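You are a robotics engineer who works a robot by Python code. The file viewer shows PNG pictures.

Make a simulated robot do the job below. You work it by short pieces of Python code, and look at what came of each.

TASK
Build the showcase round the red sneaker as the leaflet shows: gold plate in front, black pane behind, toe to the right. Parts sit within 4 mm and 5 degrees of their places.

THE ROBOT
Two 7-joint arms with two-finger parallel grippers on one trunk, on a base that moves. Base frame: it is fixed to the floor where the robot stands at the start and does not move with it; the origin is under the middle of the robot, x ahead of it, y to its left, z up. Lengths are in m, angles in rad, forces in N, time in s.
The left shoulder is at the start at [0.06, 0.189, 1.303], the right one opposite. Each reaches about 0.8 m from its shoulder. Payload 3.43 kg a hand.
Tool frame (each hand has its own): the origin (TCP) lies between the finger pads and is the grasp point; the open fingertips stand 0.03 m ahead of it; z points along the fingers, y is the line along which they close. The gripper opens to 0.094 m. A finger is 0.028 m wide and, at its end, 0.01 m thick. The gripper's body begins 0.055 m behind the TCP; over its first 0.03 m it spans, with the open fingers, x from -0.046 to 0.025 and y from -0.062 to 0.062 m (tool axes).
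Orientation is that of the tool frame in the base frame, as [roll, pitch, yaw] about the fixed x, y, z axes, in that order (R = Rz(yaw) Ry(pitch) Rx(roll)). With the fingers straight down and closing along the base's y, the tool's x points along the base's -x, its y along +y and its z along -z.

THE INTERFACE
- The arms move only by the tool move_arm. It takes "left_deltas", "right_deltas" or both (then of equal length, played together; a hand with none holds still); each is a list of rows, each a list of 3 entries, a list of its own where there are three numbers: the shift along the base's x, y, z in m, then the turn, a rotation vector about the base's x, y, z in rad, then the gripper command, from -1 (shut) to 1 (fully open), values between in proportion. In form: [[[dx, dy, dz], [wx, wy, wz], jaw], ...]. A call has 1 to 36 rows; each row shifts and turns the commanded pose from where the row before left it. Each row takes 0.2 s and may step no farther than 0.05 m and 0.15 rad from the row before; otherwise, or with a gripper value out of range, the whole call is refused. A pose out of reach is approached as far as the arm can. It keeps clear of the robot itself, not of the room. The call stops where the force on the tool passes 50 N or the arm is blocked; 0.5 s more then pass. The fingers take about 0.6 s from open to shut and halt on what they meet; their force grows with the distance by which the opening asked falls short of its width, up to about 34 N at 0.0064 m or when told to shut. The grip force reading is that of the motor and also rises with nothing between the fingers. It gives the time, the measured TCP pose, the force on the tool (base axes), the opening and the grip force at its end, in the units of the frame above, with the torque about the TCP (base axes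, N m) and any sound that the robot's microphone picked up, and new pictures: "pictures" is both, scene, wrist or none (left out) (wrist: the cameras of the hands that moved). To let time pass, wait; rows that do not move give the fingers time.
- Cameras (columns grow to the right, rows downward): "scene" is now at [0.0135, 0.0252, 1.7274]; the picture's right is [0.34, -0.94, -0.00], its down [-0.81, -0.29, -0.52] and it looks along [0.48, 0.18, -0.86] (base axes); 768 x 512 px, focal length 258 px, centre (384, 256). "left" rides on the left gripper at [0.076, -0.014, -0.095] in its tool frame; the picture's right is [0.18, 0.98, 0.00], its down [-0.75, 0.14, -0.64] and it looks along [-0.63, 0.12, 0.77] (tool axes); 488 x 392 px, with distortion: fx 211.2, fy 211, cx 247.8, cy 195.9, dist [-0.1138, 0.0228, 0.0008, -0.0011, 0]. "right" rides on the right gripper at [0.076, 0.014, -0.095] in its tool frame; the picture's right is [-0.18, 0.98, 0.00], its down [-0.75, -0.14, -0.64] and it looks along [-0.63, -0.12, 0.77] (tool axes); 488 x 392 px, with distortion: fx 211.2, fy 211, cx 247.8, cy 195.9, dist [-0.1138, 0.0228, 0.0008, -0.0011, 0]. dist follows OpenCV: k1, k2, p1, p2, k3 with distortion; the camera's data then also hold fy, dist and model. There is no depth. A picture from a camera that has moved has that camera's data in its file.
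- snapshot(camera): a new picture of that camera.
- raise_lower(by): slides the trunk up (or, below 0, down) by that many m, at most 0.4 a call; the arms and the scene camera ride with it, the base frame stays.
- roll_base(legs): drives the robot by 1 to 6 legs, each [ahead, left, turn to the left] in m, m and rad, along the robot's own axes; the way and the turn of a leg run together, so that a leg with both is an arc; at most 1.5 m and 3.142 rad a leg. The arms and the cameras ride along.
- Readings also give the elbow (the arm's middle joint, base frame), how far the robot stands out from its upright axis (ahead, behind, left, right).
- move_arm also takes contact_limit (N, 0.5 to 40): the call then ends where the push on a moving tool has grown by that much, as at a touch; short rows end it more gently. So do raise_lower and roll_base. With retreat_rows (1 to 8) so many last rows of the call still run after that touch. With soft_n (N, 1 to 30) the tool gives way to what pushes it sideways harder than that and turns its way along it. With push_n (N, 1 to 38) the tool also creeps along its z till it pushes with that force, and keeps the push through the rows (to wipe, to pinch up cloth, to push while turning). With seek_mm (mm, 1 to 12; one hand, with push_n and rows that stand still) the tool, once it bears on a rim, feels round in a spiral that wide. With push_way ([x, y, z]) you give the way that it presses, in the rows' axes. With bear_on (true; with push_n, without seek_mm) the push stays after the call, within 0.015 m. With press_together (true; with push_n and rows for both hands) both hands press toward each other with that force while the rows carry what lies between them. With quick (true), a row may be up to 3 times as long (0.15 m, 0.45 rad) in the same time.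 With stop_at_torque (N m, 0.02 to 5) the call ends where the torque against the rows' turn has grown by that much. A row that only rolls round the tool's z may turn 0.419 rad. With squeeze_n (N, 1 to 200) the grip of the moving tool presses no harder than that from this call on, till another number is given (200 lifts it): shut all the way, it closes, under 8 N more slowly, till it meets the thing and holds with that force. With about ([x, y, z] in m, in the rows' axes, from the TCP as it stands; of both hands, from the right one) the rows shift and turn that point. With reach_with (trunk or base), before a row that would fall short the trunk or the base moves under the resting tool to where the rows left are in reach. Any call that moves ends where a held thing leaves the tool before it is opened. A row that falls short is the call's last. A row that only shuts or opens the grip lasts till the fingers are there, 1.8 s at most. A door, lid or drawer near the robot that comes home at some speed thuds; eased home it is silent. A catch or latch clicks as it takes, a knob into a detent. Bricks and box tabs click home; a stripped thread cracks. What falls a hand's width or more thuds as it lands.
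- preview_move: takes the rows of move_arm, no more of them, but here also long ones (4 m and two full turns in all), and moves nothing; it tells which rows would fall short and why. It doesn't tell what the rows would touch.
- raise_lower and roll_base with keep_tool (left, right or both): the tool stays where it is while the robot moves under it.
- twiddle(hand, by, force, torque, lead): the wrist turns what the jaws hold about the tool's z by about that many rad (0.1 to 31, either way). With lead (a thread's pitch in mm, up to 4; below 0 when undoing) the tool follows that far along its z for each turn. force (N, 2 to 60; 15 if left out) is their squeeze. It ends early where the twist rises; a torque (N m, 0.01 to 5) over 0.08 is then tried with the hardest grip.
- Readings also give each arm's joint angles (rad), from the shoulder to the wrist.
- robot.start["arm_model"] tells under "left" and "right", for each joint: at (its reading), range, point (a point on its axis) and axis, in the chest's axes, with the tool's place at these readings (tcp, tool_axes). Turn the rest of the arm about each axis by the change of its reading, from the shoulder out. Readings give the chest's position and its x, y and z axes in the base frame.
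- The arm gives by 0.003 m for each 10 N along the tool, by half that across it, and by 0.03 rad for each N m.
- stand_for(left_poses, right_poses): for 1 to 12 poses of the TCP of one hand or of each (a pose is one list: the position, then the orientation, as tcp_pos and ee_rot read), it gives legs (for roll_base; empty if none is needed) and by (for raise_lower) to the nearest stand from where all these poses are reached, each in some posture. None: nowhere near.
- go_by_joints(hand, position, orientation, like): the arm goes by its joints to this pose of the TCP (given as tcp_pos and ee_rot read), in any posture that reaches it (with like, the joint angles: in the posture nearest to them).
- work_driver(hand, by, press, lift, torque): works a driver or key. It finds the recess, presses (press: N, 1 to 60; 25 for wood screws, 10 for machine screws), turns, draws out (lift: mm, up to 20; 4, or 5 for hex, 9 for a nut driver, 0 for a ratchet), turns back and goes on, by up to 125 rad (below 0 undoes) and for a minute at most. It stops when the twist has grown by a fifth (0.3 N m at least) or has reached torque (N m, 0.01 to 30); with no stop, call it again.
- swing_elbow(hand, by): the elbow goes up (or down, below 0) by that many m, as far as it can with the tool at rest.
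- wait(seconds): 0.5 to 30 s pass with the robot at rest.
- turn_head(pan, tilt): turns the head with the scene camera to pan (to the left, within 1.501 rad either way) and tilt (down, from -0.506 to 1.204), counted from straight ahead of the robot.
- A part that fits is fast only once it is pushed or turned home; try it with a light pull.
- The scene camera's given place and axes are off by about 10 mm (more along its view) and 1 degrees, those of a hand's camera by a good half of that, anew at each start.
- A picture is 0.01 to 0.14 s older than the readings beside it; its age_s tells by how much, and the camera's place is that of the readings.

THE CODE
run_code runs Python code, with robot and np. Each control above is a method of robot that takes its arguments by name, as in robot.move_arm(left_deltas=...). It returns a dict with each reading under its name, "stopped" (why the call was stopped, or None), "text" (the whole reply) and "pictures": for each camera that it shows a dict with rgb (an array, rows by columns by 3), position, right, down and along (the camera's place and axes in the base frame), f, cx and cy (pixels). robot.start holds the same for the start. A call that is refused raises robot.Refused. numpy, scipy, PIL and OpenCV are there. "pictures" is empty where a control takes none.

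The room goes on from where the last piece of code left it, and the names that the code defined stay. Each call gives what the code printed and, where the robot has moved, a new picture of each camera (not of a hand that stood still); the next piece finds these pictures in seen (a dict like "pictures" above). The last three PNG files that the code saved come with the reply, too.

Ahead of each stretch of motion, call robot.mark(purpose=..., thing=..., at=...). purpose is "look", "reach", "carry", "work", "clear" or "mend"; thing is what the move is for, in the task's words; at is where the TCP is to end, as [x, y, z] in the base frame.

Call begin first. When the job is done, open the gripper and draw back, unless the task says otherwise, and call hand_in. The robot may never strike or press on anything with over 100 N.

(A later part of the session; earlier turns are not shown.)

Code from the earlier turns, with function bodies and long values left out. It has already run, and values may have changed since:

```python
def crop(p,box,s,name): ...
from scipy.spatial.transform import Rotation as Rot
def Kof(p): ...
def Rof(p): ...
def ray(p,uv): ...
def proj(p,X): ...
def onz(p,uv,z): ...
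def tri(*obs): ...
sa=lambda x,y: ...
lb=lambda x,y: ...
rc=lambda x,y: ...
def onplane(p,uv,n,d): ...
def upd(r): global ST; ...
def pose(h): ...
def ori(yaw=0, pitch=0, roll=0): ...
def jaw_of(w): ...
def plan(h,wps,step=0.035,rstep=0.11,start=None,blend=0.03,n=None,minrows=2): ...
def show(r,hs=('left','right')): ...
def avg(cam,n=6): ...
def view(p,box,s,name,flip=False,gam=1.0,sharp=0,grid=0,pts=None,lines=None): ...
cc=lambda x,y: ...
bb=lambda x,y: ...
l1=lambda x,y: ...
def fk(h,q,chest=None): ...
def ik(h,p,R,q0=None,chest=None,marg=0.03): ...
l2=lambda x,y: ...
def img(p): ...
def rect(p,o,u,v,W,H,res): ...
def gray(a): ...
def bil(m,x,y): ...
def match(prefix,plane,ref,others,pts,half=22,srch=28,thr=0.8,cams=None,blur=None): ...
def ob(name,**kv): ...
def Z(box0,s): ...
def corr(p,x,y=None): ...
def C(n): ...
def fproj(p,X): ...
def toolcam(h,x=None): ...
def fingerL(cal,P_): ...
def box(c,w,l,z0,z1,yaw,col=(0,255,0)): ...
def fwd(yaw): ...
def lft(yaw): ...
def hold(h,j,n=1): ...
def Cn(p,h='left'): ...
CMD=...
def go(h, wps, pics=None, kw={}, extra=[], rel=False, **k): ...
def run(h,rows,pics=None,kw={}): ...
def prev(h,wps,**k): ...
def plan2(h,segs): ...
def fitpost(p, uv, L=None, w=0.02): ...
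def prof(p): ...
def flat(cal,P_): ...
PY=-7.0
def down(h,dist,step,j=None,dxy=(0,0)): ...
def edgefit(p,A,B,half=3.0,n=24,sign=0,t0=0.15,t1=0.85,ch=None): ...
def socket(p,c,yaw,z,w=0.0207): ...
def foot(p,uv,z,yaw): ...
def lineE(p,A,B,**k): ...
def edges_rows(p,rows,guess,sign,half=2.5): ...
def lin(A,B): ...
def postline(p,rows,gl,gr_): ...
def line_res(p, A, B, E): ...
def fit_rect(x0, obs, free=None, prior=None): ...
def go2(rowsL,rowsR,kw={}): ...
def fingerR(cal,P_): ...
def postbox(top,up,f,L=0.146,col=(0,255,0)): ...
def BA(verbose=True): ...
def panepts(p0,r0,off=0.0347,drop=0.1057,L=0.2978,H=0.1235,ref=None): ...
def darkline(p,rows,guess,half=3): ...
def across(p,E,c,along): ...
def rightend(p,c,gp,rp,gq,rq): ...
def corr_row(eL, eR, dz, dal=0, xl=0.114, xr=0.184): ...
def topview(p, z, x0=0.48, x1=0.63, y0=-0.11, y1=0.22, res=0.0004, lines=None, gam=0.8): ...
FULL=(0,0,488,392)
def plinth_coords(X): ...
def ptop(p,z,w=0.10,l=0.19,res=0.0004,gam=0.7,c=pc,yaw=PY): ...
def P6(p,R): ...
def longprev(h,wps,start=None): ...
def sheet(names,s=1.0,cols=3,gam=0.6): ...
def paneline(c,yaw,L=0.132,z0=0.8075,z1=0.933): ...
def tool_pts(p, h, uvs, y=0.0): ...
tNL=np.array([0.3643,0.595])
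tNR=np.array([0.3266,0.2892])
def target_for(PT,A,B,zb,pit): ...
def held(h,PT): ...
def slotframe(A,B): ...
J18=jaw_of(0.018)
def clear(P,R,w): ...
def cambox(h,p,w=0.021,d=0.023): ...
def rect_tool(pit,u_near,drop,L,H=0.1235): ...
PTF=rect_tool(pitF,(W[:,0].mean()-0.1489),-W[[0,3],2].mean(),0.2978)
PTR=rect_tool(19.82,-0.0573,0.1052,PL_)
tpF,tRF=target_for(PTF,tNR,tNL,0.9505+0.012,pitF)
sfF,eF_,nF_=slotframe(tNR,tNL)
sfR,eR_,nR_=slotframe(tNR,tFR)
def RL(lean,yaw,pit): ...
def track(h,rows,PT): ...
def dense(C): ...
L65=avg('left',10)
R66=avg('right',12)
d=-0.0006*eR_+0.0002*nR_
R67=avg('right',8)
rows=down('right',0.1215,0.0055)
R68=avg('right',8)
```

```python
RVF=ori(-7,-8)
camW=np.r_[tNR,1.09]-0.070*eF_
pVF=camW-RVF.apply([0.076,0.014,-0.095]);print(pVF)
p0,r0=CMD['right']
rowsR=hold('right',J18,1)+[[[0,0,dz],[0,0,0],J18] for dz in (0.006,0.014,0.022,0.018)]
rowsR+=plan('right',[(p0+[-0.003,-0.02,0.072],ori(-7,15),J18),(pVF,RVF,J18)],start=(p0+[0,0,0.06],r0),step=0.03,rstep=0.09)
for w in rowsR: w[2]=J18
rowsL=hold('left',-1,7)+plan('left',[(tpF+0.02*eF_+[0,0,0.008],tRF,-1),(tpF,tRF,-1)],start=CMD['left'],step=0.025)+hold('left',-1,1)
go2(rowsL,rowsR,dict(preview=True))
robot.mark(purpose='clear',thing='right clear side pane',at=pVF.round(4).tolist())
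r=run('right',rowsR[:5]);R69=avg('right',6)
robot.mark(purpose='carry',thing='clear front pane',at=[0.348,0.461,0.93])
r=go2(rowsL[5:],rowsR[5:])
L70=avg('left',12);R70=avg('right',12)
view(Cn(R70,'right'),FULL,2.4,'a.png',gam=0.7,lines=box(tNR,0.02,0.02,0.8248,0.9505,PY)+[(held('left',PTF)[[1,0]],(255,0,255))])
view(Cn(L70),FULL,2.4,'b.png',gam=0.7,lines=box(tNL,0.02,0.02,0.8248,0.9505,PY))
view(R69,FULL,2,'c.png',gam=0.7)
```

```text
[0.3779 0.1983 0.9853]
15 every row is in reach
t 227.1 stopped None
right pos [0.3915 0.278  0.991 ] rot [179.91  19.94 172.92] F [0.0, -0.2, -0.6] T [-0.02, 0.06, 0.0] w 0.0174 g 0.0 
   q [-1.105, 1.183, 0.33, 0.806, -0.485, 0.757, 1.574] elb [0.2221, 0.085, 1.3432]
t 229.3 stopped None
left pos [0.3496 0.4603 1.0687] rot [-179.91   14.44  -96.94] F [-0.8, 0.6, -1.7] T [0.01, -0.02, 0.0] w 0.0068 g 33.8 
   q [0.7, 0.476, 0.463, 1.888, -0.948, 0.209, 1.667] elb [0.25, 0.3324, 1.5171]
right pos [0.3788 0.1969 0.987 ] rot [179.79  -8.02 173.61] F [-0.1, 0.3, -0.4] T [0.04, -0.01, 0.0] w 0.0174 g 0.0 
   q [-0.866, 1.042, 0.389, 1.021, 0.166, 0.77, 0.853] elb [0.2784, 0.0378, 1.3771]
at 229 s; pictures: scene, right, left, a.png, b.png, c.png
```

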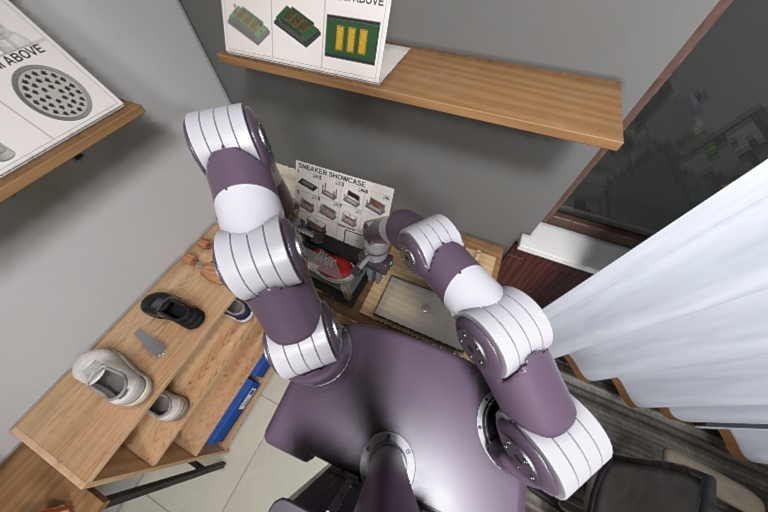

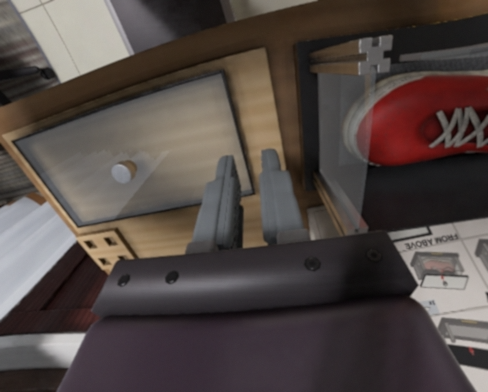

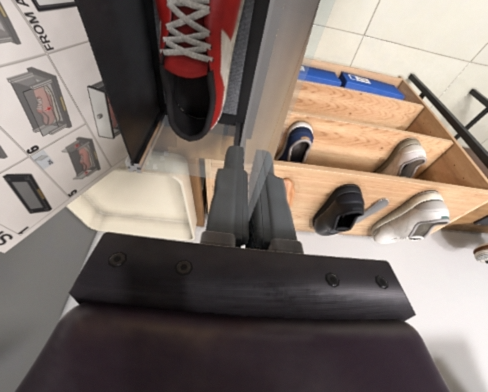

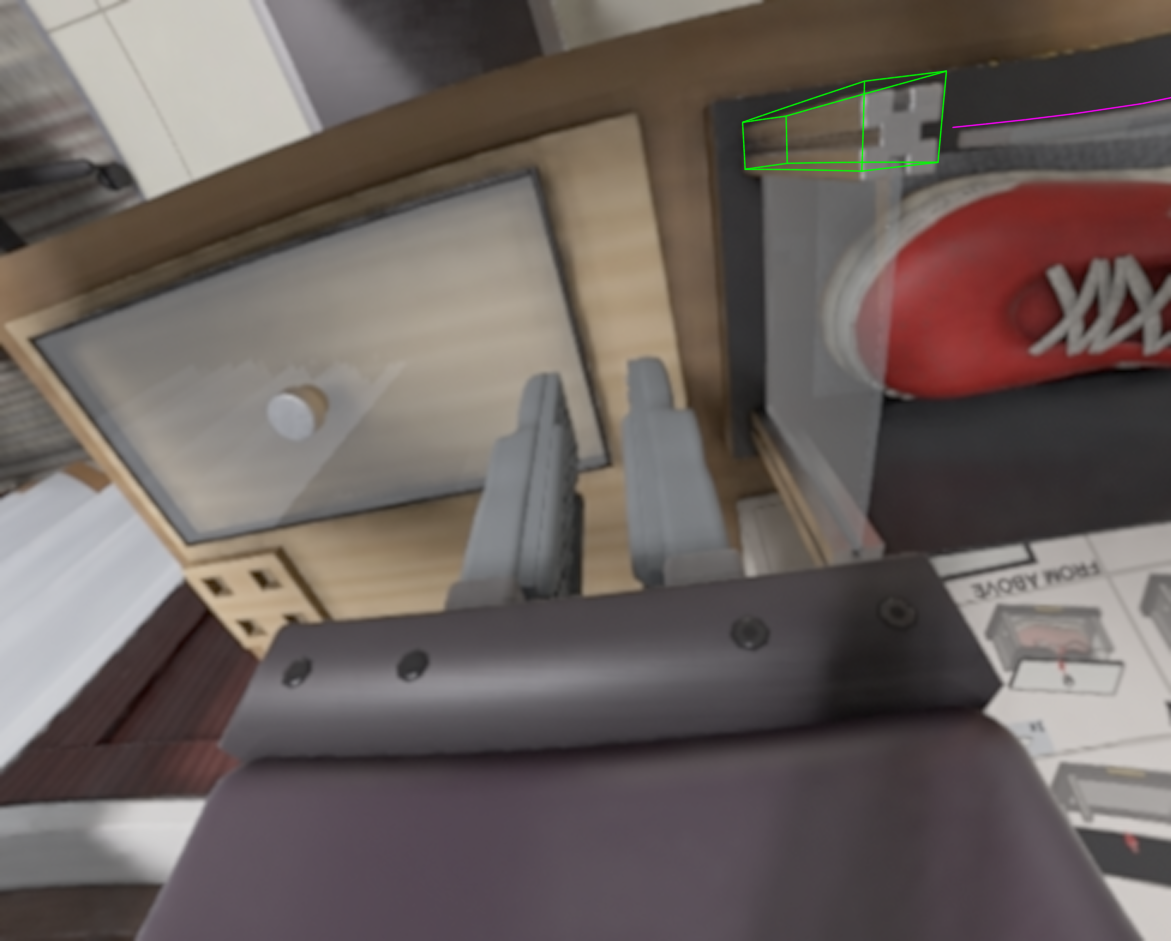

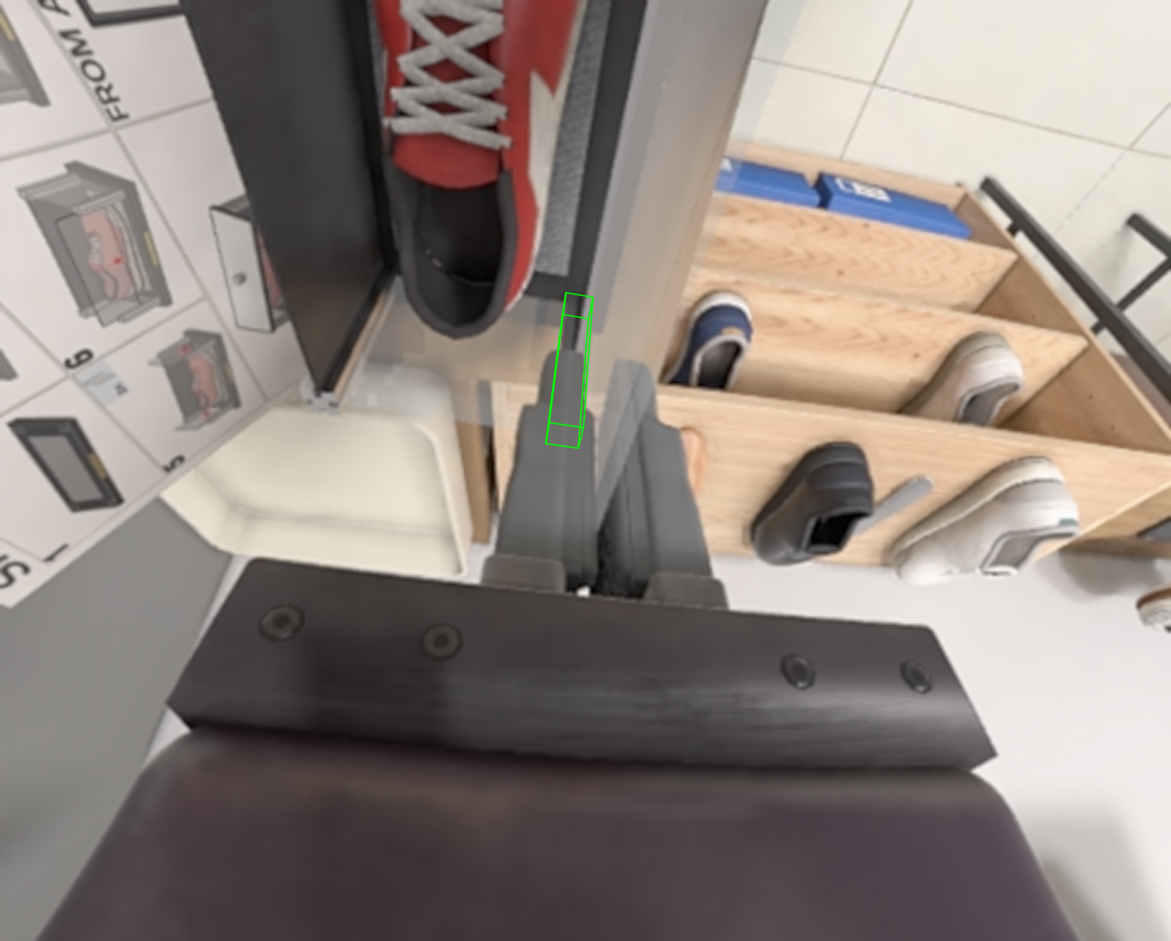

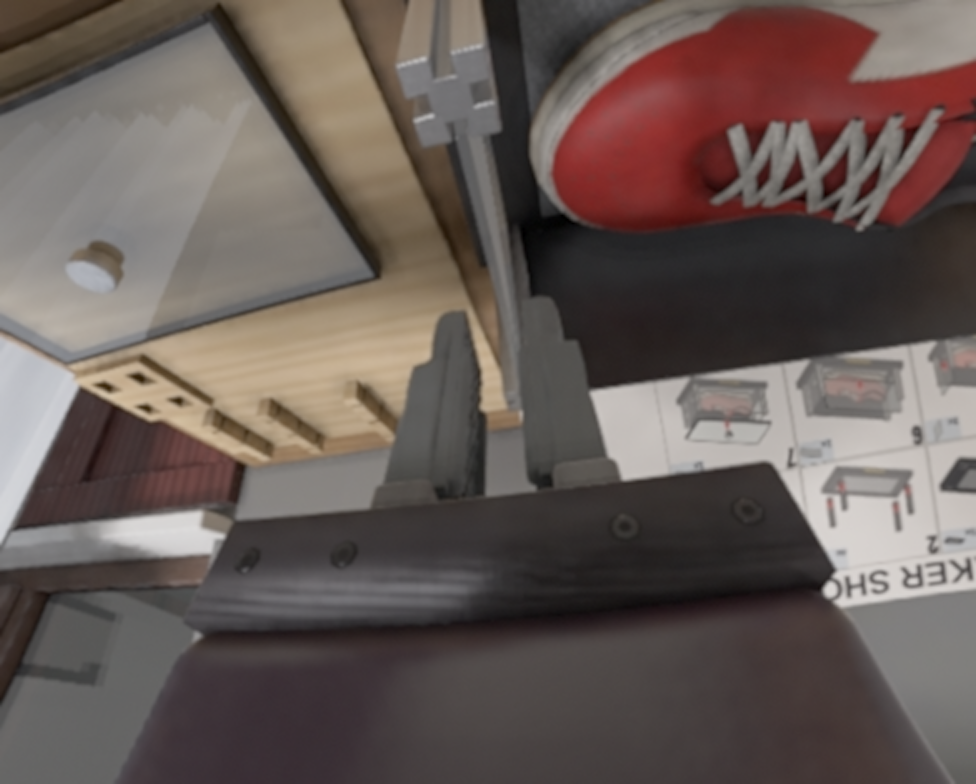

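```python
view(R70,(352,28,420,80),16,'a.png',gam=0.8,sharp=0.8,grid=4)
view(L70,(222,60,272,152),11,'b.png',gam=0.7,sharp=0.8,grid=4)
view(L65,(228,0,278,102),10,'c.png',gam=0.7,sharp=0.8,grid=4)
```

```text
at 229 s; pictures: a.png, b.png, c.png
```

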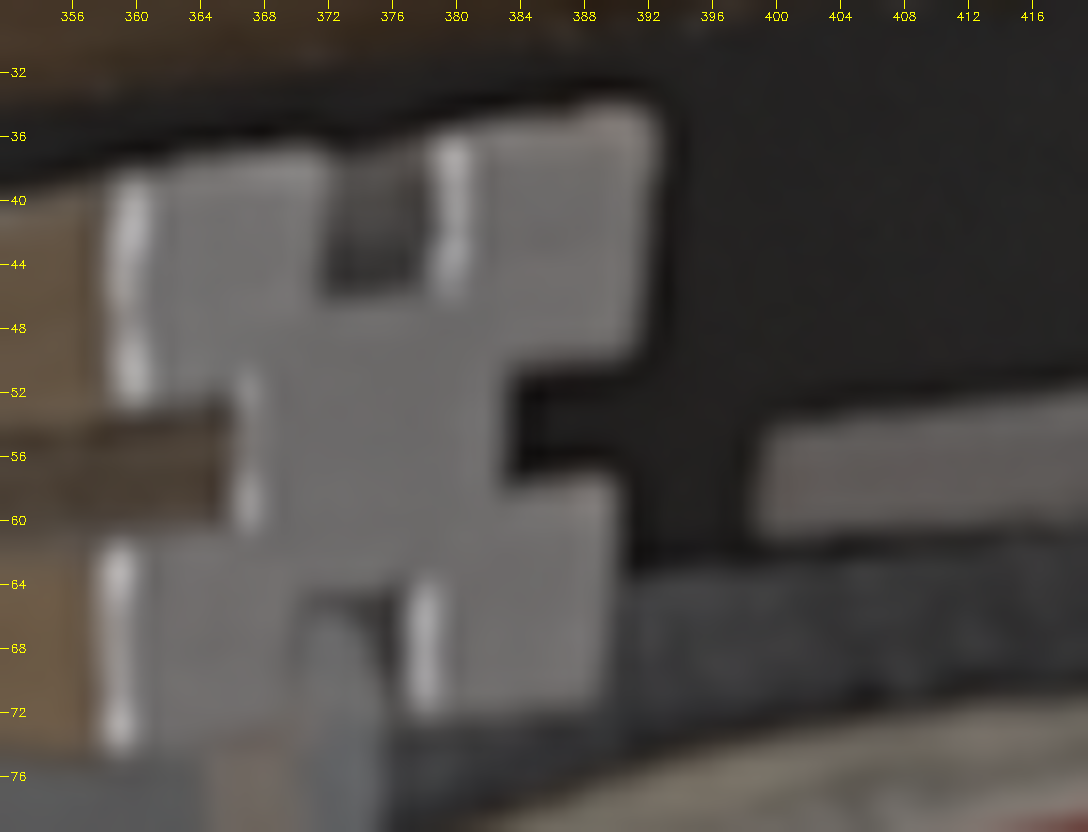

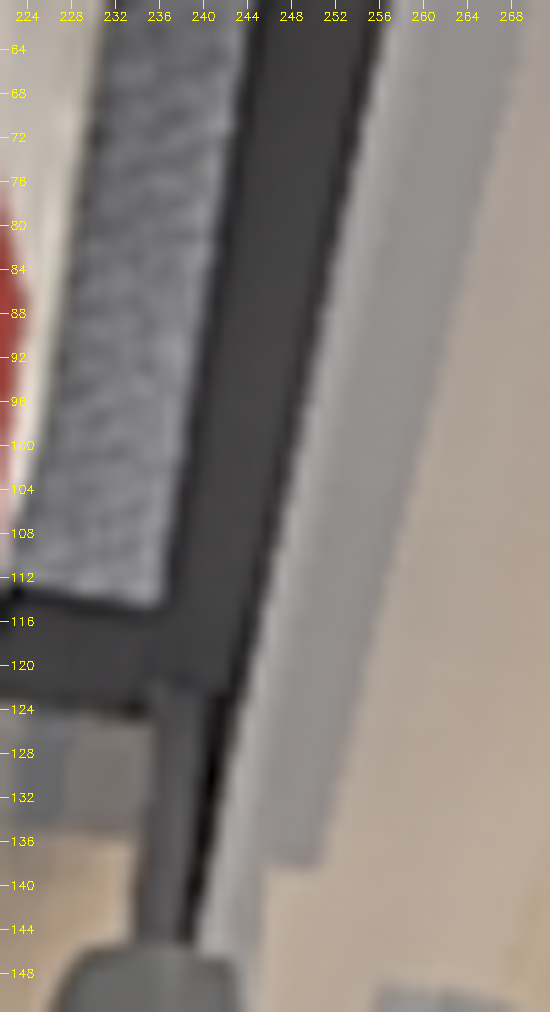

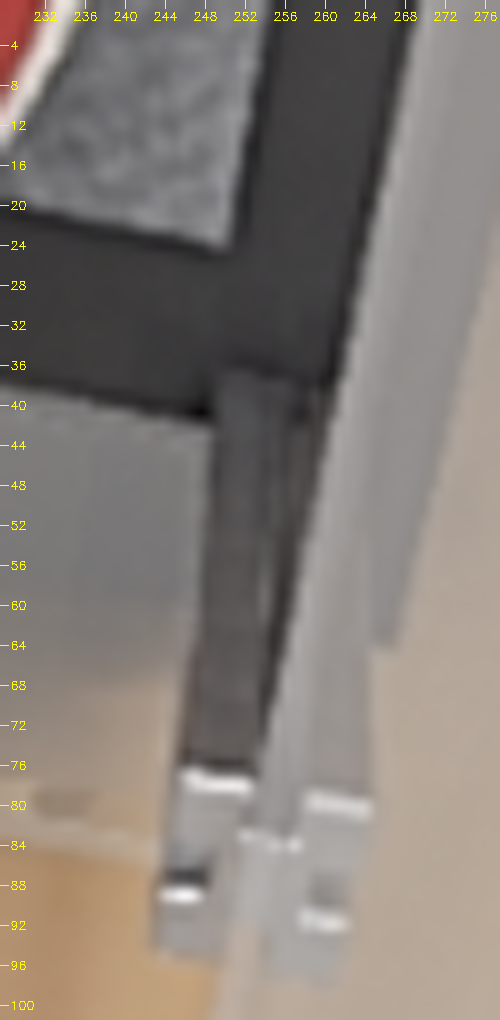

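```python
zt=0.9505
H=held('left',PTF);print(np.round(H[:4],4),sfF(H[:4]))
q=Cn(R70,'right');print('cam',sfF(q['position']),q['position'][2])
print('post',sfF([onz(q,uv,zt) for uv in [(358.8,38.0),(392.7,33.8),(388.6,71.6),(357.8,74.5)]]))
print('groove bottom',sfF([onz(q,uv,zt) for uv in [(383.3,50.9),(382.8,58.0)]]),'mouth',sfF([onz(q,uv,zt) for uv in [(391.0,49.8),(390.2,56.9)]]))
for dz in (-0.002,0,0.002): print('pane corner',dz,sfF([onz(q,uv,H[0][2]+dz) for uv in [(399.5,54.0),(398.3,61.3)]]).ravel())
def left_meas(p,matguess,rows,panez):
    q=Cn(p)
    Em=edges_rows(q,rows,matguess,-1);Xm=sfF([onz(q,uv,0.826) for uv in Em])
    E=edges_rows(q,range(4,144,8),lambda r_:np.interp(r_,[0,60,120,145],[269.6,256.8,244.4,239.2]),+1);X=sfF([onz(q,uv,panez) for uv in E])
    return q,Xm,X
q,Xm,X=left_meas(L70,lambda r_:243.7+(r_-60)*(236.3-243.7)/(114-60),range(6,112,8),H[0][2])
print('mat L70',np.round(Xm.T,2));print('pane L70',np.round(X.T,2));cm=np.polyfit(*Xm.T,1);cp=np.polyfit(*X.T,1)
print('mat at ends',np.polyval(cm,[-149,130,149]),'pane centre at ends',np.polyval(cp,[-149,149])+1.5)
Ep=edges_rows(q,range(127,143,3),lambda r_:235.6+(r_-125)*(233.8-235.6)/(143-125),-1,half=1.5)
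Eg=edges_rows(q,range(125,140,3),lambda r_:240.2+(r_-123)*(238.0-240.2)/(143-123),-1,half=1.0)
for EE in (Ep,Eg):
    Y=np.array([onplane(q,uv,eF_,eF_[:2]@tNL-0.010) for uv in EE]);print(np.round(np.c_[sfF(Y)[:,1],Y[:,2]*1000].T,1))
q=Cn(L65)
Em=edges_rows(q,range(4,22,3),lambda r_:253.8+(r_)*(250.3-253.8)/24,-1);print('mat L65',np.round(sfF([onz(q,uv,0.826) for uv in Em]).T,2))
print('post top L65',sfF([onz(q,uv,zt) for uv in [(245.4,76.3),(264.8,79.3),(253.0,77.5),(257.6,78.3),(251.8,82.6),(257,83.5)]]))
Ep=edges_rows(q,range(44,76,4),lambda r_:248.9+(r_-42)*(245.6-248.9)/(75-42),-1,half=1.5)
Y=np.array([onplane(q,uv,eF_,eF_[:2]@tNL-0.010) for uv in Ep]);print(np.round(np.c_[sfF(Y)[:,1],Y[:,2]*1000].T,1))
print('mat corner',sfF(onz(q,(250.3,24.3),0.826)),sfF(onz(Cn(L70),(236.2,114.6),0.826)))
```

```text
[[0.3293 0.2927 0.9656]
 [0.3292 0.2937 1.0891]
 [0.3653 0.5893 1.0867]
 [0.3654 0.5883 0.9632]] [[-150.2442   -2.2305]
 [-149.2495   -2.039 ]
 [ 148.5407   -1.726 ]
 [ 147.5459   -1.9175]]
cam [-227.5769   -1.3626] 1.0930238355992183
post [[-164.5327    7.6734]
 [-144.4956    7.7326]
 [-144.8865  -12.4497]
 [-164.4669  -12.0538]]
groove bottom [[-149.3484   -0.6139]
 [-149.3234   -4.4366]] mouth [[-144.6362   -0.4965]
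 [-144.732    -4.2932]]
pane corner -0.002 [-147.1741   -3.107  -147.4037   -6.6901]
pane corner 0 [-148.4163   -3.08   -148.6424   -6.6078]
pane corner 0.002 [-149.6585   -3.0531 -149.881    -6.5255]
mat L70 [[-25.27 -16.86  -8.09   1.03  10.55  20.5   30.95  41.85  53.29  65.31  77.96  91.32 105.4  120.41]
 [-11.68 -11.78 -11.84 -11.73 -11.59 -11.52 -11.67 -11.64 -11.6  -11.55 -11.5  -11.51 -11.25 -11.34]]
pane L70 [[-53.02 -48.41 -43.57 -38.54 -33.28 -27.78 -22.04 -16.05  -9.74  -3.13   3.82  11.14  18.89  27.11  35.85  45.18  55.15  65.76]
 [ -3.73  -3.68  -3.75  -3.72  -3.72  -3.83  -3.81  -3.74  -3.84  -3.84  -3.86  -3.78  -3.8   -3.87  -3.93  -4.11  -4.22  -4.03]]
mat at ends [-12.152  -11.3181 -11.2613] pane centre at ends [-1.8546 -2.854 ]
[[ -8.8  -8.5  -8.7  -9.1  -9.3  -9. ]
 [840.6 848.7 856.9 864.8 872.4 879.7]]
[[ -1.4  -1.2  -1.3  -1.3  -1.4]
 [832.8 841.3 849.5 857.5 865.3]]
mat L65 [[108.12 111.39 114.71 118.09 121.53 125.01]
 [-10.73 -10.79 -10.81 -10.87 -10.93 -10.93]]
post top L65 [[146.118   -8.4397]
 [145.2098  10.792 ]
 [145.8152  -0.9299]
 [145.6865   3.6492]
 [151.1539  -1.0912]
 [151.0139   4.18  ]]
[[ -9.4  -9.   -8.8  -8.7  -8.4  -8.6  -9.   -9.1]
 [863.6 877.8 891.  903.4 914.8 925.8 936.1 945.7]]
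mat corner [131.2121 -10.5344] [129.2519 -10.3588]
at 229 s; pictures: none, as the robot has not moved
```

```python
dp=np.radians(0.42)   # more pitch: fingers tip toward the left end
wv=-dp*nF_+np.array([0,0,0.0037])
# check the sign on the model, and keep the lower edge's middle where it is along the slot
P_,R_=pose('left');Hn=P_+(Rot.from_rotvec(wv)*R_).apply(PTF);Ho=P_+R_.apply(PTF);print(np.round((Hn-Ho)[[0,3]]*1000,2),np.round(Hn[[0,3],2],4))
sh=(Hn-Ho)[[0,3]].mean(0)
d=0.0008*eF_+0.00295*nF_-sh+[0,0,-0.0095]
r=run('left',[[(d*0.55).tolist(),(wv*0.55).tolist(),-1.],[(d*0.45).tolist(),(wv*0.45).tolist(),-1.]]+hold('left',-1,1))
L71=avg('left',12);R71=avg('right',12)
view(R71,(352,28,420,80),16,'a.png',gam=0.8,sharp=0.8,grid=4)
view(L71,(222,60,272,152),11,'b.png',gam=0.7,sharp=0.8,grid=4)
H=held('left',PTF);print(np.round(H[:4],4),sfF(H[:4]))
```

```text
[[ 0.71  0.68 -1.23]
 [-0.38  0.82  0.95]] [0.9643 0.9641]
t 230.4 stopped None
left pos [0.3458 0.4607 1.0601] rot [-179.79   15.13  -97.12] F [-0.1, 0.1, -1.3] T [0.02, 0.03, 0.02] w 0.0068 g 34.3 
   q [0.705, 0.436, 0.576, 1.826, -1.044, 0.202, 1.759] elb [0.2521, 0.3322, 1.5074]
[[0.3252 0.2944 0.955 ]
 [0.3248 0.294  1.0785]
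 [0.3619 0.5894 1.0796]
 [0.3624 0.5899 0.9561]] [[-149.063     1.9788]
 [-149.5492    2.4084]
 [ 148.2476    1.6748]
 [ 148.7337    1.2453]]
at 230 s; pictures: scene, left, a.png, b.png
```

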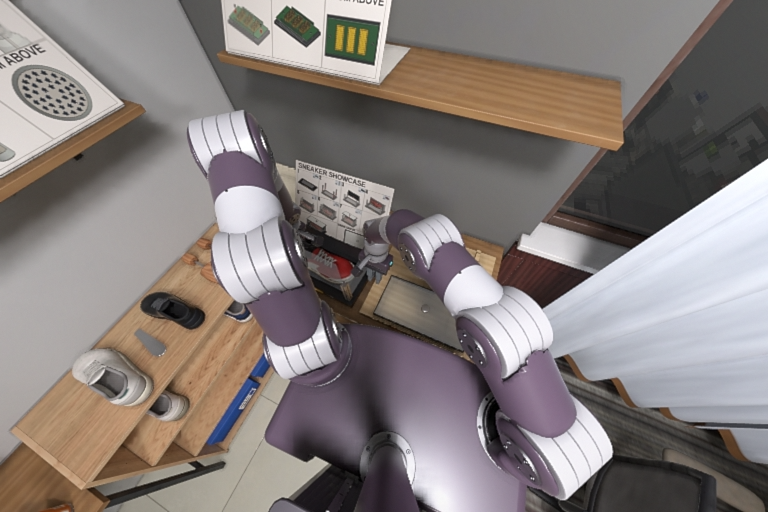

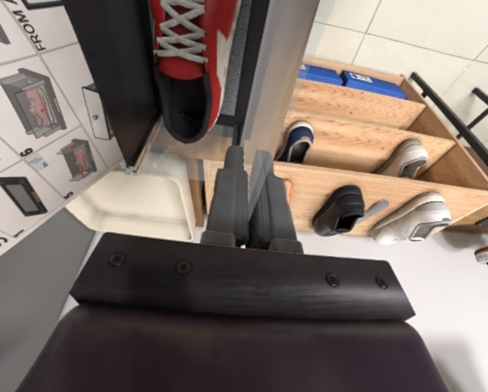

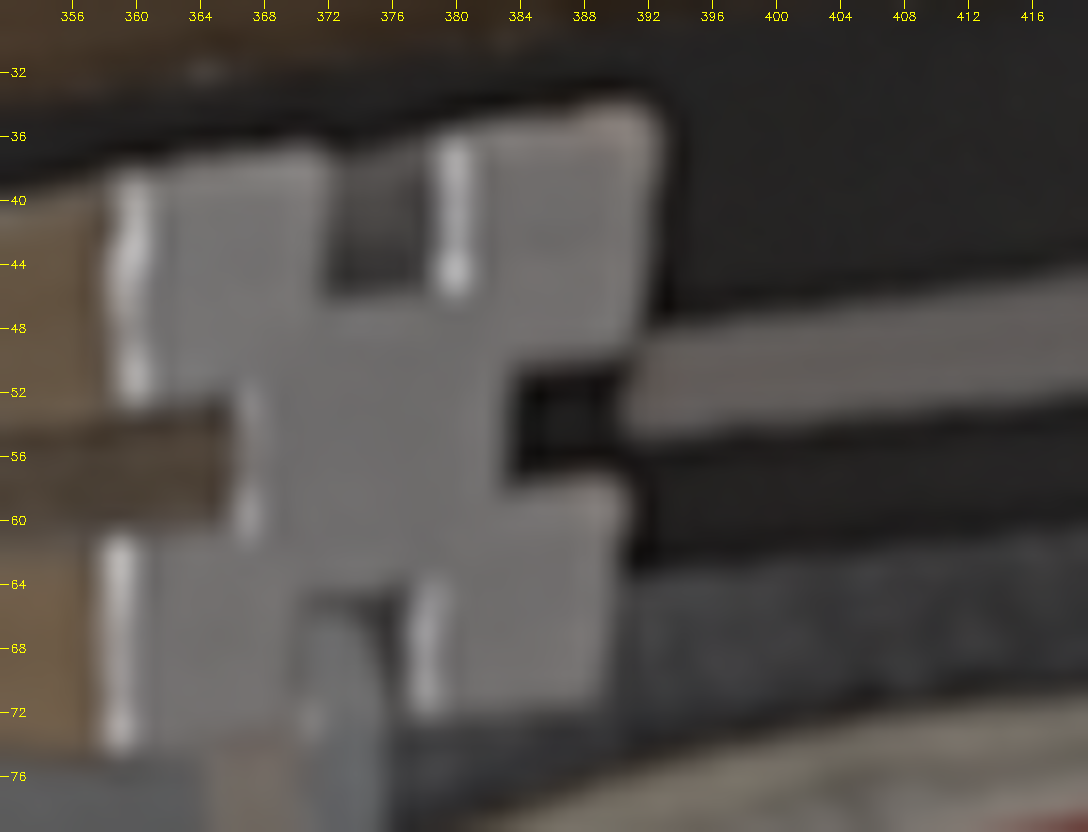

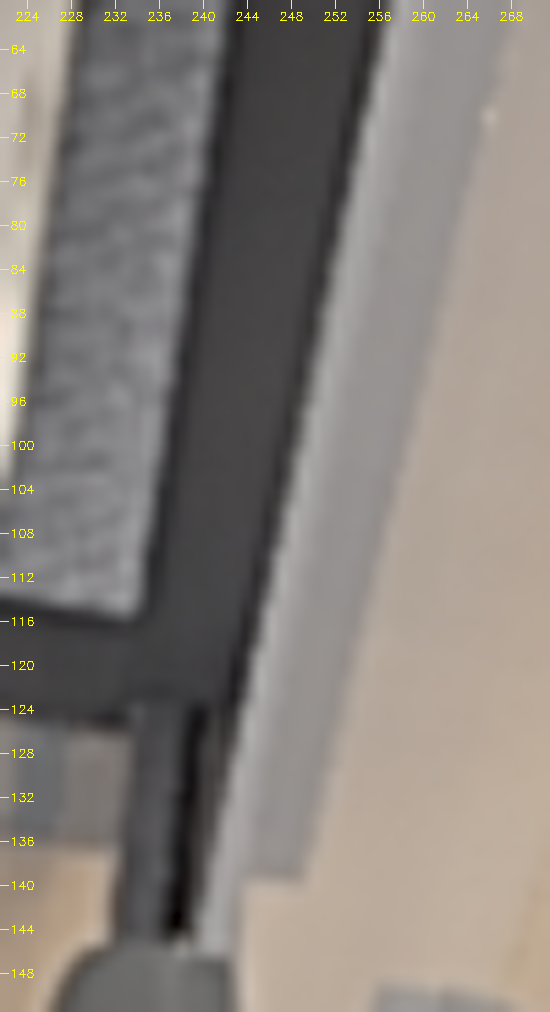

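```python
q=Cn(R71,'right')
print('groove bottom',sfF([onz(q,uv,zt) for uv in [(383.3,50.9),(382.8,58.0)]]).mean(0))
for dz in (-0.002,0,0.002): print('pane corner',dz,sfF([onz(q,uv,H[0][2]+dz) for uv in [(391.0,48.3),(390.2,55.3)]]).mean(0))
q,Xm,X=left_meas(L71,lambda r_:242.0+(r_-60)*(234.3-242.0)/(115-60),range(6,112,8),H[0][2])
print('mat',np.round(Xm.T,2));cm=np.polyfit(*Xm.T,1);cp=np.polyfit(*X.T,1)
print('mat at ends',np.polyval(cm,[-149,130,149]),'pane centre at ends',np.polyval(cp,[-149,149])+1.8)
Eg=edges_rows(q,range(126,143,3),lambda r_:238.4+(r_-124)*(236.2-238.4)/(143-124),-1,half=1.0)
Eg2=edges_rows(q,range(126,138,3),lambda r_:240.6+(r_-124)*(238.6-240.6)/(143-124),+1,half=0.8)
for EE in (Eg,Eg2):
    Y=np.array([onplane(q,uv,eF_,eF_[:2]@tNL-0.010) for uv in EE]);print(np.round(np.c_[sfF(Y)[:,1],Y[:,2]*1000].T,1))
print('mat corner',sfF(onz(q,(234.3,115.6),0.826)))
```

```text
groove bottom [-149.5257   -2.5069]
pane corner -0.002 [-146.3874   -1.5347]
pane corner 0 [-147.5497   -1.5311]
pane corner 0.002 [-148.712    -1.5276]
mat [[-22.05 -13.87  -5.39   3.5   12.8   22.52  32.74  43.35  54.52  66.29  78.65  91.73 105.56 120.3 ]
 [-11.17 -11.22 -11.03 -10.98 -11.01 -11.01 -11.27 -11.07 -11.   -11.04 -10.92 -10.86 -10.71 -10.86]]
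mat at ends [-11.4675 -10.8014 -10.756 ] pane centre at ends [2.5231 1.373 ]
[[ -1.1  -1.   -1.   -1.   -0.8  -0.8]
 [834.6 842.7 850.6 858.3 865.7 872.9]]
[[  2.7   2.8   4.2   4.2]
 [833.6 841.7 849.2 856.9]]
mat corner [130.9436  -9.854 ]
at 230 s; pictures: none, as the robot has not moved
```

```python
d=-0.00044*nF_+[0,0,-0.002]
r=run('left',[[d.tolist(),[0,0,0.0034],-1.]]+hold('left',-1,1))
L72=avg('left',12);R72=avg('right',12)
view(R72,(352,28,420,80),14,'a.png',gam=0.8,sharp=0.8,grid=4)
H=held('left',PTF);print(np.round(H[:4],4),sfF(H[:4]))
q,Xm,X=left_meas(L72,lambda r_:242.0+(r_-60)*(234.3-242.0)/(115-60),range(6,112,8),H[0][2])
cm=np.polyfit(*Xm.T,1);cp=np.polyfit(*X.T,1)
print('groove left',np.polyval(cm,130)+12.2,'pane centre at ends',np.polyval(cp,[-149,149])+1.8)
```

```text
t 230.9 stopped None
left pos [0.3466 0.4605 1.0586] rot [-179.85   15.01  -96.6 ] F [0.1, -0.2, -1.2] T [0.03, -0.01, 0.02] w 0.0068 g 34.1 
   q [0.702, 0.445, 0.581, 1.815, -1.04, 0.206, 1.766] elb [0.2513, 0.3327, 1.5066]
[[0.3275 0.2938 0.9538]
 [0.3271 0.2936 1.0773]
 [0.3616 0.5894 1.0779]
 [0.3619 0.5896 0.9544]] [[-149.3677   -0.2915]
 [-149.6099    0.0161]
 [ 148.1827    2.0394]
 [ 148.4249    1.7317]]
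groove left 2.0391994857165194 pane centre at ends [0.9286 2.4732]
at 231 s; pictures: scene, a.png
```

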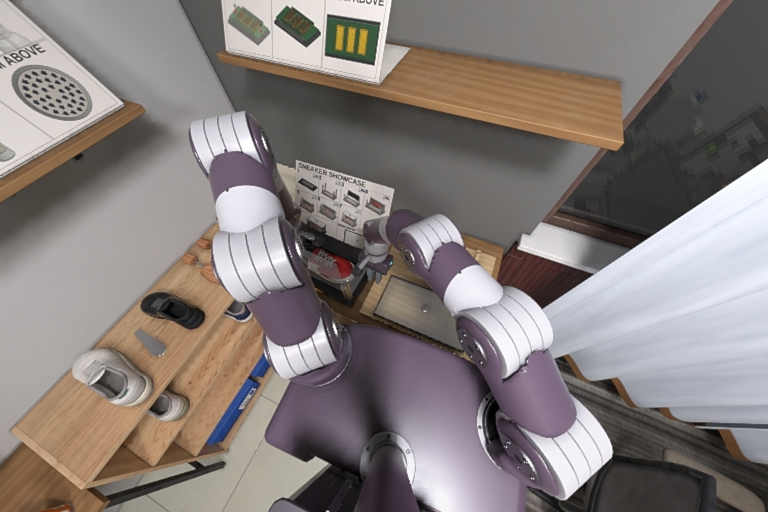

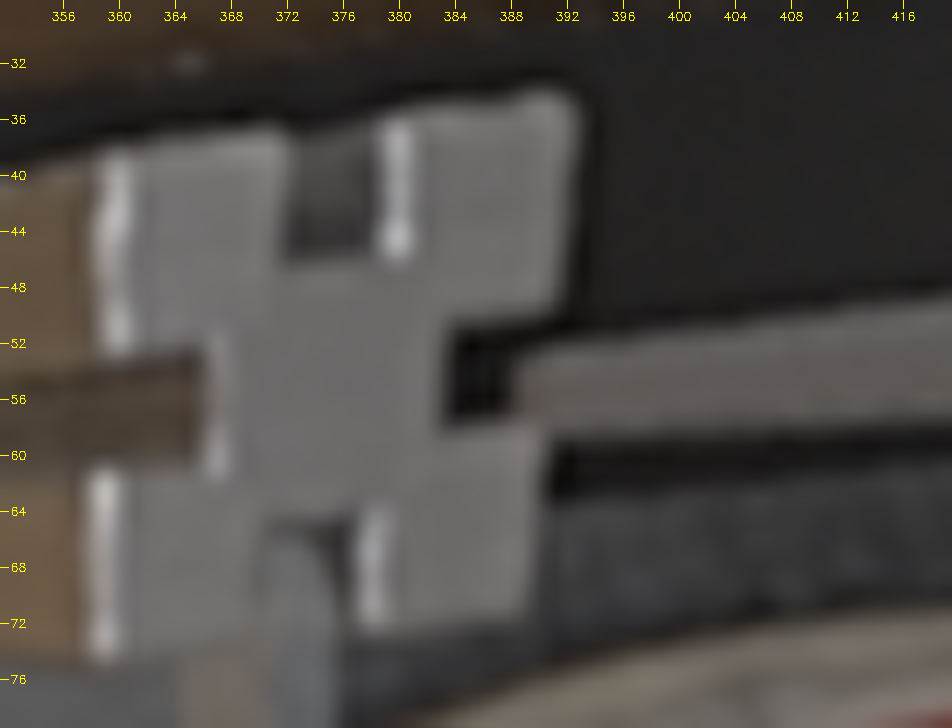

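```python
d=0.0002*nF_+[0,0,-0.001]
r=run('left',[[d.tolist(),[0,0,-0.0035],-1.]]+hold('left',-1,1))
L73=avg('left',12);R73=avg('right',12)
view(R73,(352,28,420,80),14,'a.png',gam=0.8,sharp=0.8,grid=4)
H=held('left',PTF);print(np.round(H[:4],4),sfF(H[:4]))
def lm(p):
    H=held('left',PTF)
    q,Xm,X=left_meas(p,lambda r_:242.0+(r_-60)*(234.3-242.0)/(115-60),range(6,112,8),H[0][2])
    cm=np.polyfit(*Xm.T,1);cp=np.polyfit(*X.T,1)
    print('groove left',np.polyval(cm,130)+12.2,'pane centre at ends',np.polyval(cp,[-149,149])+1.8,'err left',np.polyval(cp,149)+1.8-np.polyval(cm,130)-12.2)
lm(L73)
```

```text
t 231.5 stopped None
left pos [0.3465 0.4614 1.0575] rot [-179.91   15.01  -97.17] F [-0.6, -0.3, -1.2] T [0.03, 0.03, -0.04] w 0.0068 g 33.6 
   q [0.702, 0.447, 0.579, 1.813, -1.042, 0.202, 1.759] elb [0.2513, 0.3295, 1.5045]
[[0.3256 0.2949 0.9527]
 [0.3254 0.2947 1.0762]
 [0.3627 0.5902 1.0768]
 [0.3629 0.5904 0.9533]] [[-148.4921    1.6534]
 [-148.7316    1.8441]
 [ 149.0666    0.9659]
 [ 149.306     0.7752]]
groove left 2.3391502480133894 pane centre at ends [2.1556 0.9844] err left -1.3547406636368127
at 232 s; pictures: scene, a.png
```

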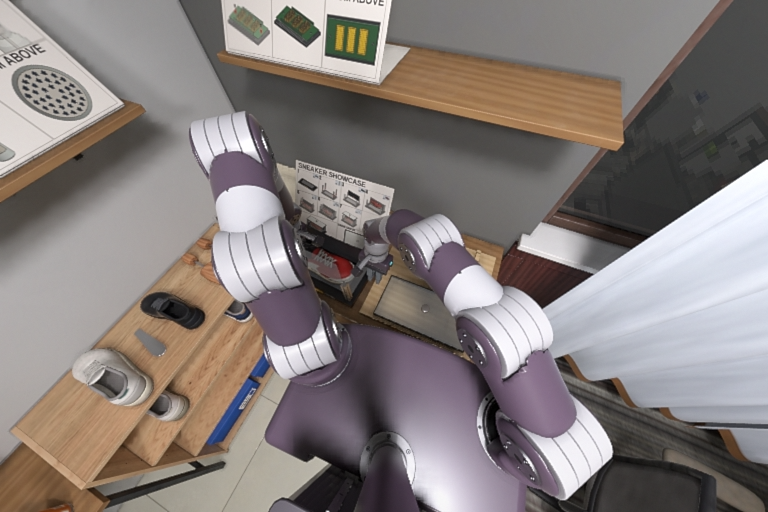

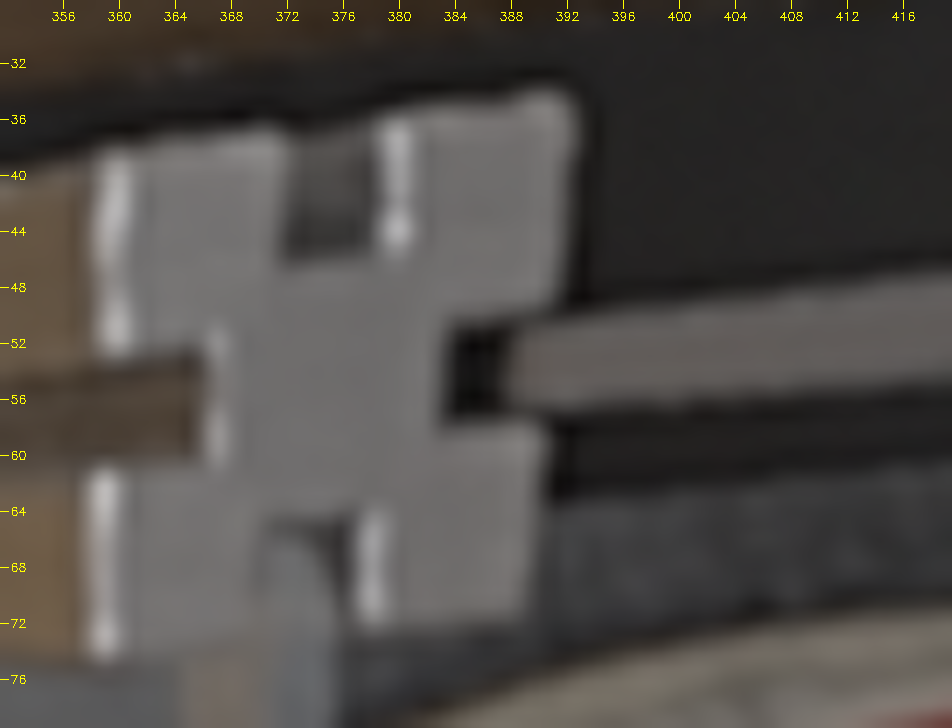

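```python
d=0.0006*nF_+[0,0,-0.0006]
rows=[[d.tolist(),[0,0,0.0008],-1.]]+down('left',0.003,0.001)+down('left',0.008,0.002)
r=run('left',rows,kw=dict(contact_limit=2.5))
L74=avg('left',12);R74=avg('right',12)
view(R74,(352,28,420,80),14,'a.png',gam=0.8,sharp=0.8,grid=4)
H=held('left',PTF);print(np.round(H[:4],4),sfF(H[:4]));lm(L74)
view(L74,(222,60,272,152),10,'b.png',gam=0.7,sharp=0.8,grid=4)
```

```text
t 233.5 stopped None
left pos [0.3459 0.4593 1.0456] rot [-179.91   15.01  -97.17] F [0.5, 0.1, -1.5] T [0.06, -0.01, 0.02] w 0.0068 g 33.9 
   q [0.703, 0.438, 0.656, 1.758, -1.091, 0.197, 1.81] elb [0.2544, 0.3339, 1.4942]
[[0.325  0.2928 0.9408]
 [0.3248 0.2926 1.0643]
 [0.3621 0.5881 1.0649]
 [0.3623 0.5883 0.9414]] [[-150.6497    1.992 ]
 [-150.8892    2.1826]
 [ 146.9089    1.3044]
 [ 147.1484    1.1138]]
groove left 1.6209494663103499 pane centre at ends [2.8238 1.2035] err left -0.4174861322407981
at 233 s; pictures: scene, left, a.png, b.png
```

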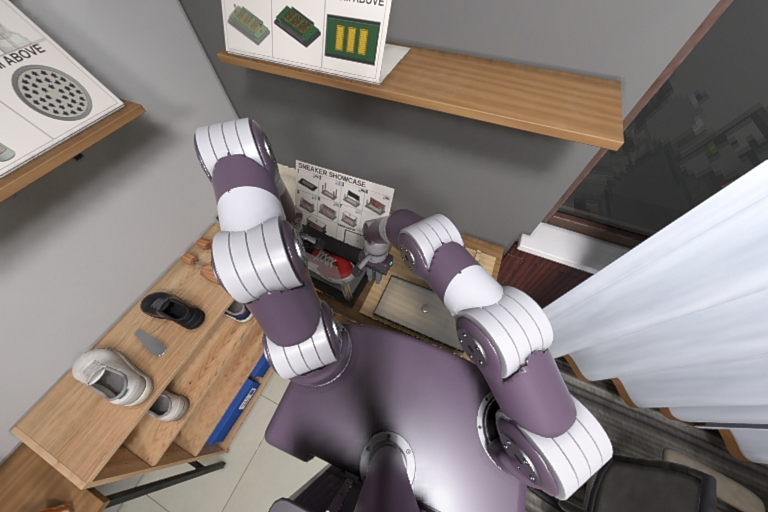

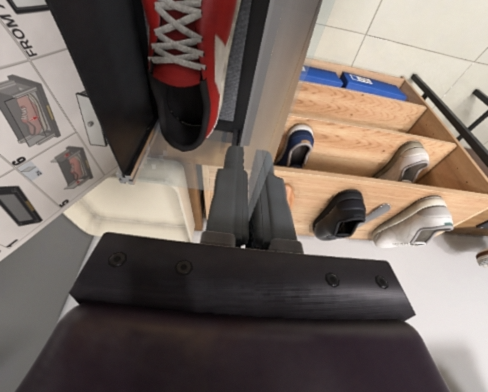

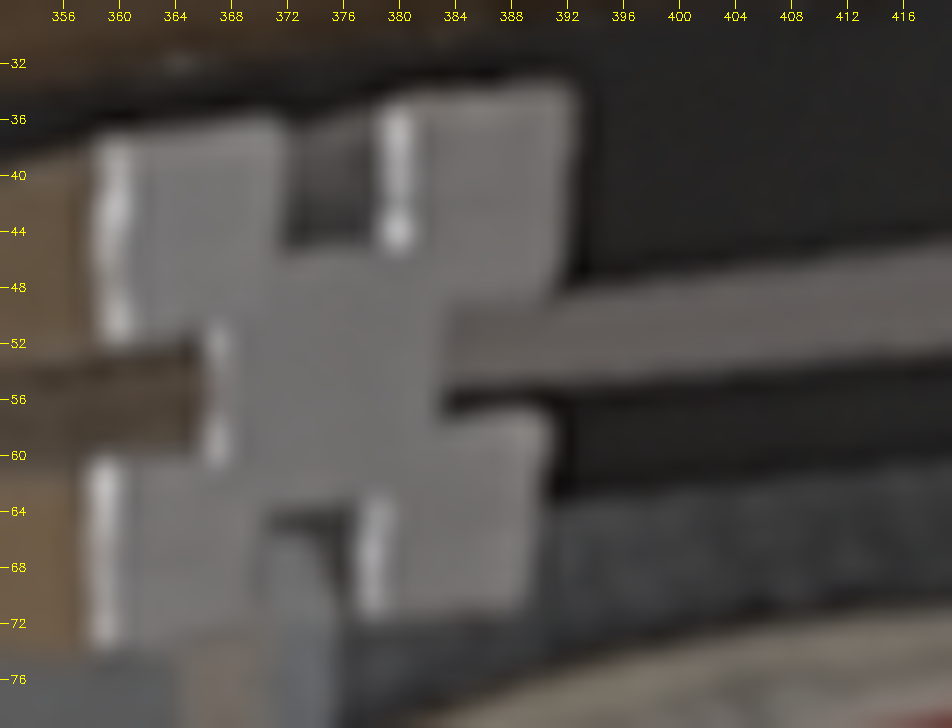

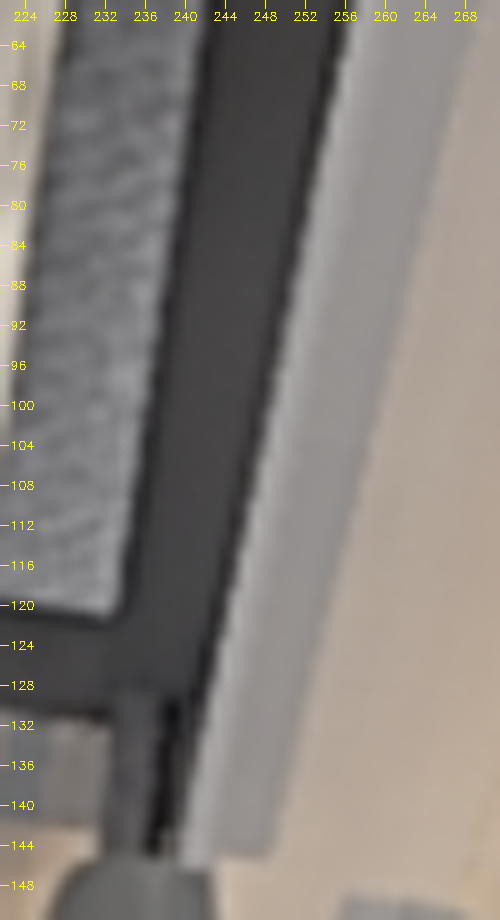

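```python
rows=down('left',0.1205,0.0055)
for w in rows[:4]:
    w[0]=(np.array(w[0])-0.0001*nF_+0.00012*eF_).tolist();w[1]=[0,0,0.0004]
print(robot.preview_move(left_deltas=rows)['text'])
r=run('left',rows,kw=dict(contact_limit=5))
L75=avg('left',8);R75=avg('right',8)
view(L75,FULL,2.2,'a.png',gam=0.7,sharp=0.5)
view(R75,(280,0,488,160),5,'b.png',gam=0.7,sharp=0.8)
H=held('left',PTF);print(np.round(H[:4],4),sfF(H[:4]))
```

```text
every row is in reach
t 238.9 stopped stopped in row 22 (left hand): the force on the tool changed by as much as was asked; the commanded pose now lies on the row's line, as far along as the tool got
left pos [0.346  0.4608 0.9299] rot [-179.91   15.13  -97.17] F [-0.7, 0.0, -1.3] T [0.01, 0.0, -0.02] w 0.0068 g 33.7 
   q [0.703, 0.562, 1.166, 1.171, -1.318, 0.182, 2.04] elb [0.2637, 0.3401, 1.3826]
[[0.3252 0.2945 0.8248]
 [0.3249 0.2941 0.9483]
 [0.3622 0.5895 0.9494]
 [0.3625 0.59   0.8259]] [[-148.9388    2.0757]
 [-149.4253    2.267 ]
 [ 148.3711    1.3888]
 [ 148.8576    1.1975]]
at 239 s; pictures: scene, left, a.png, b.png
```

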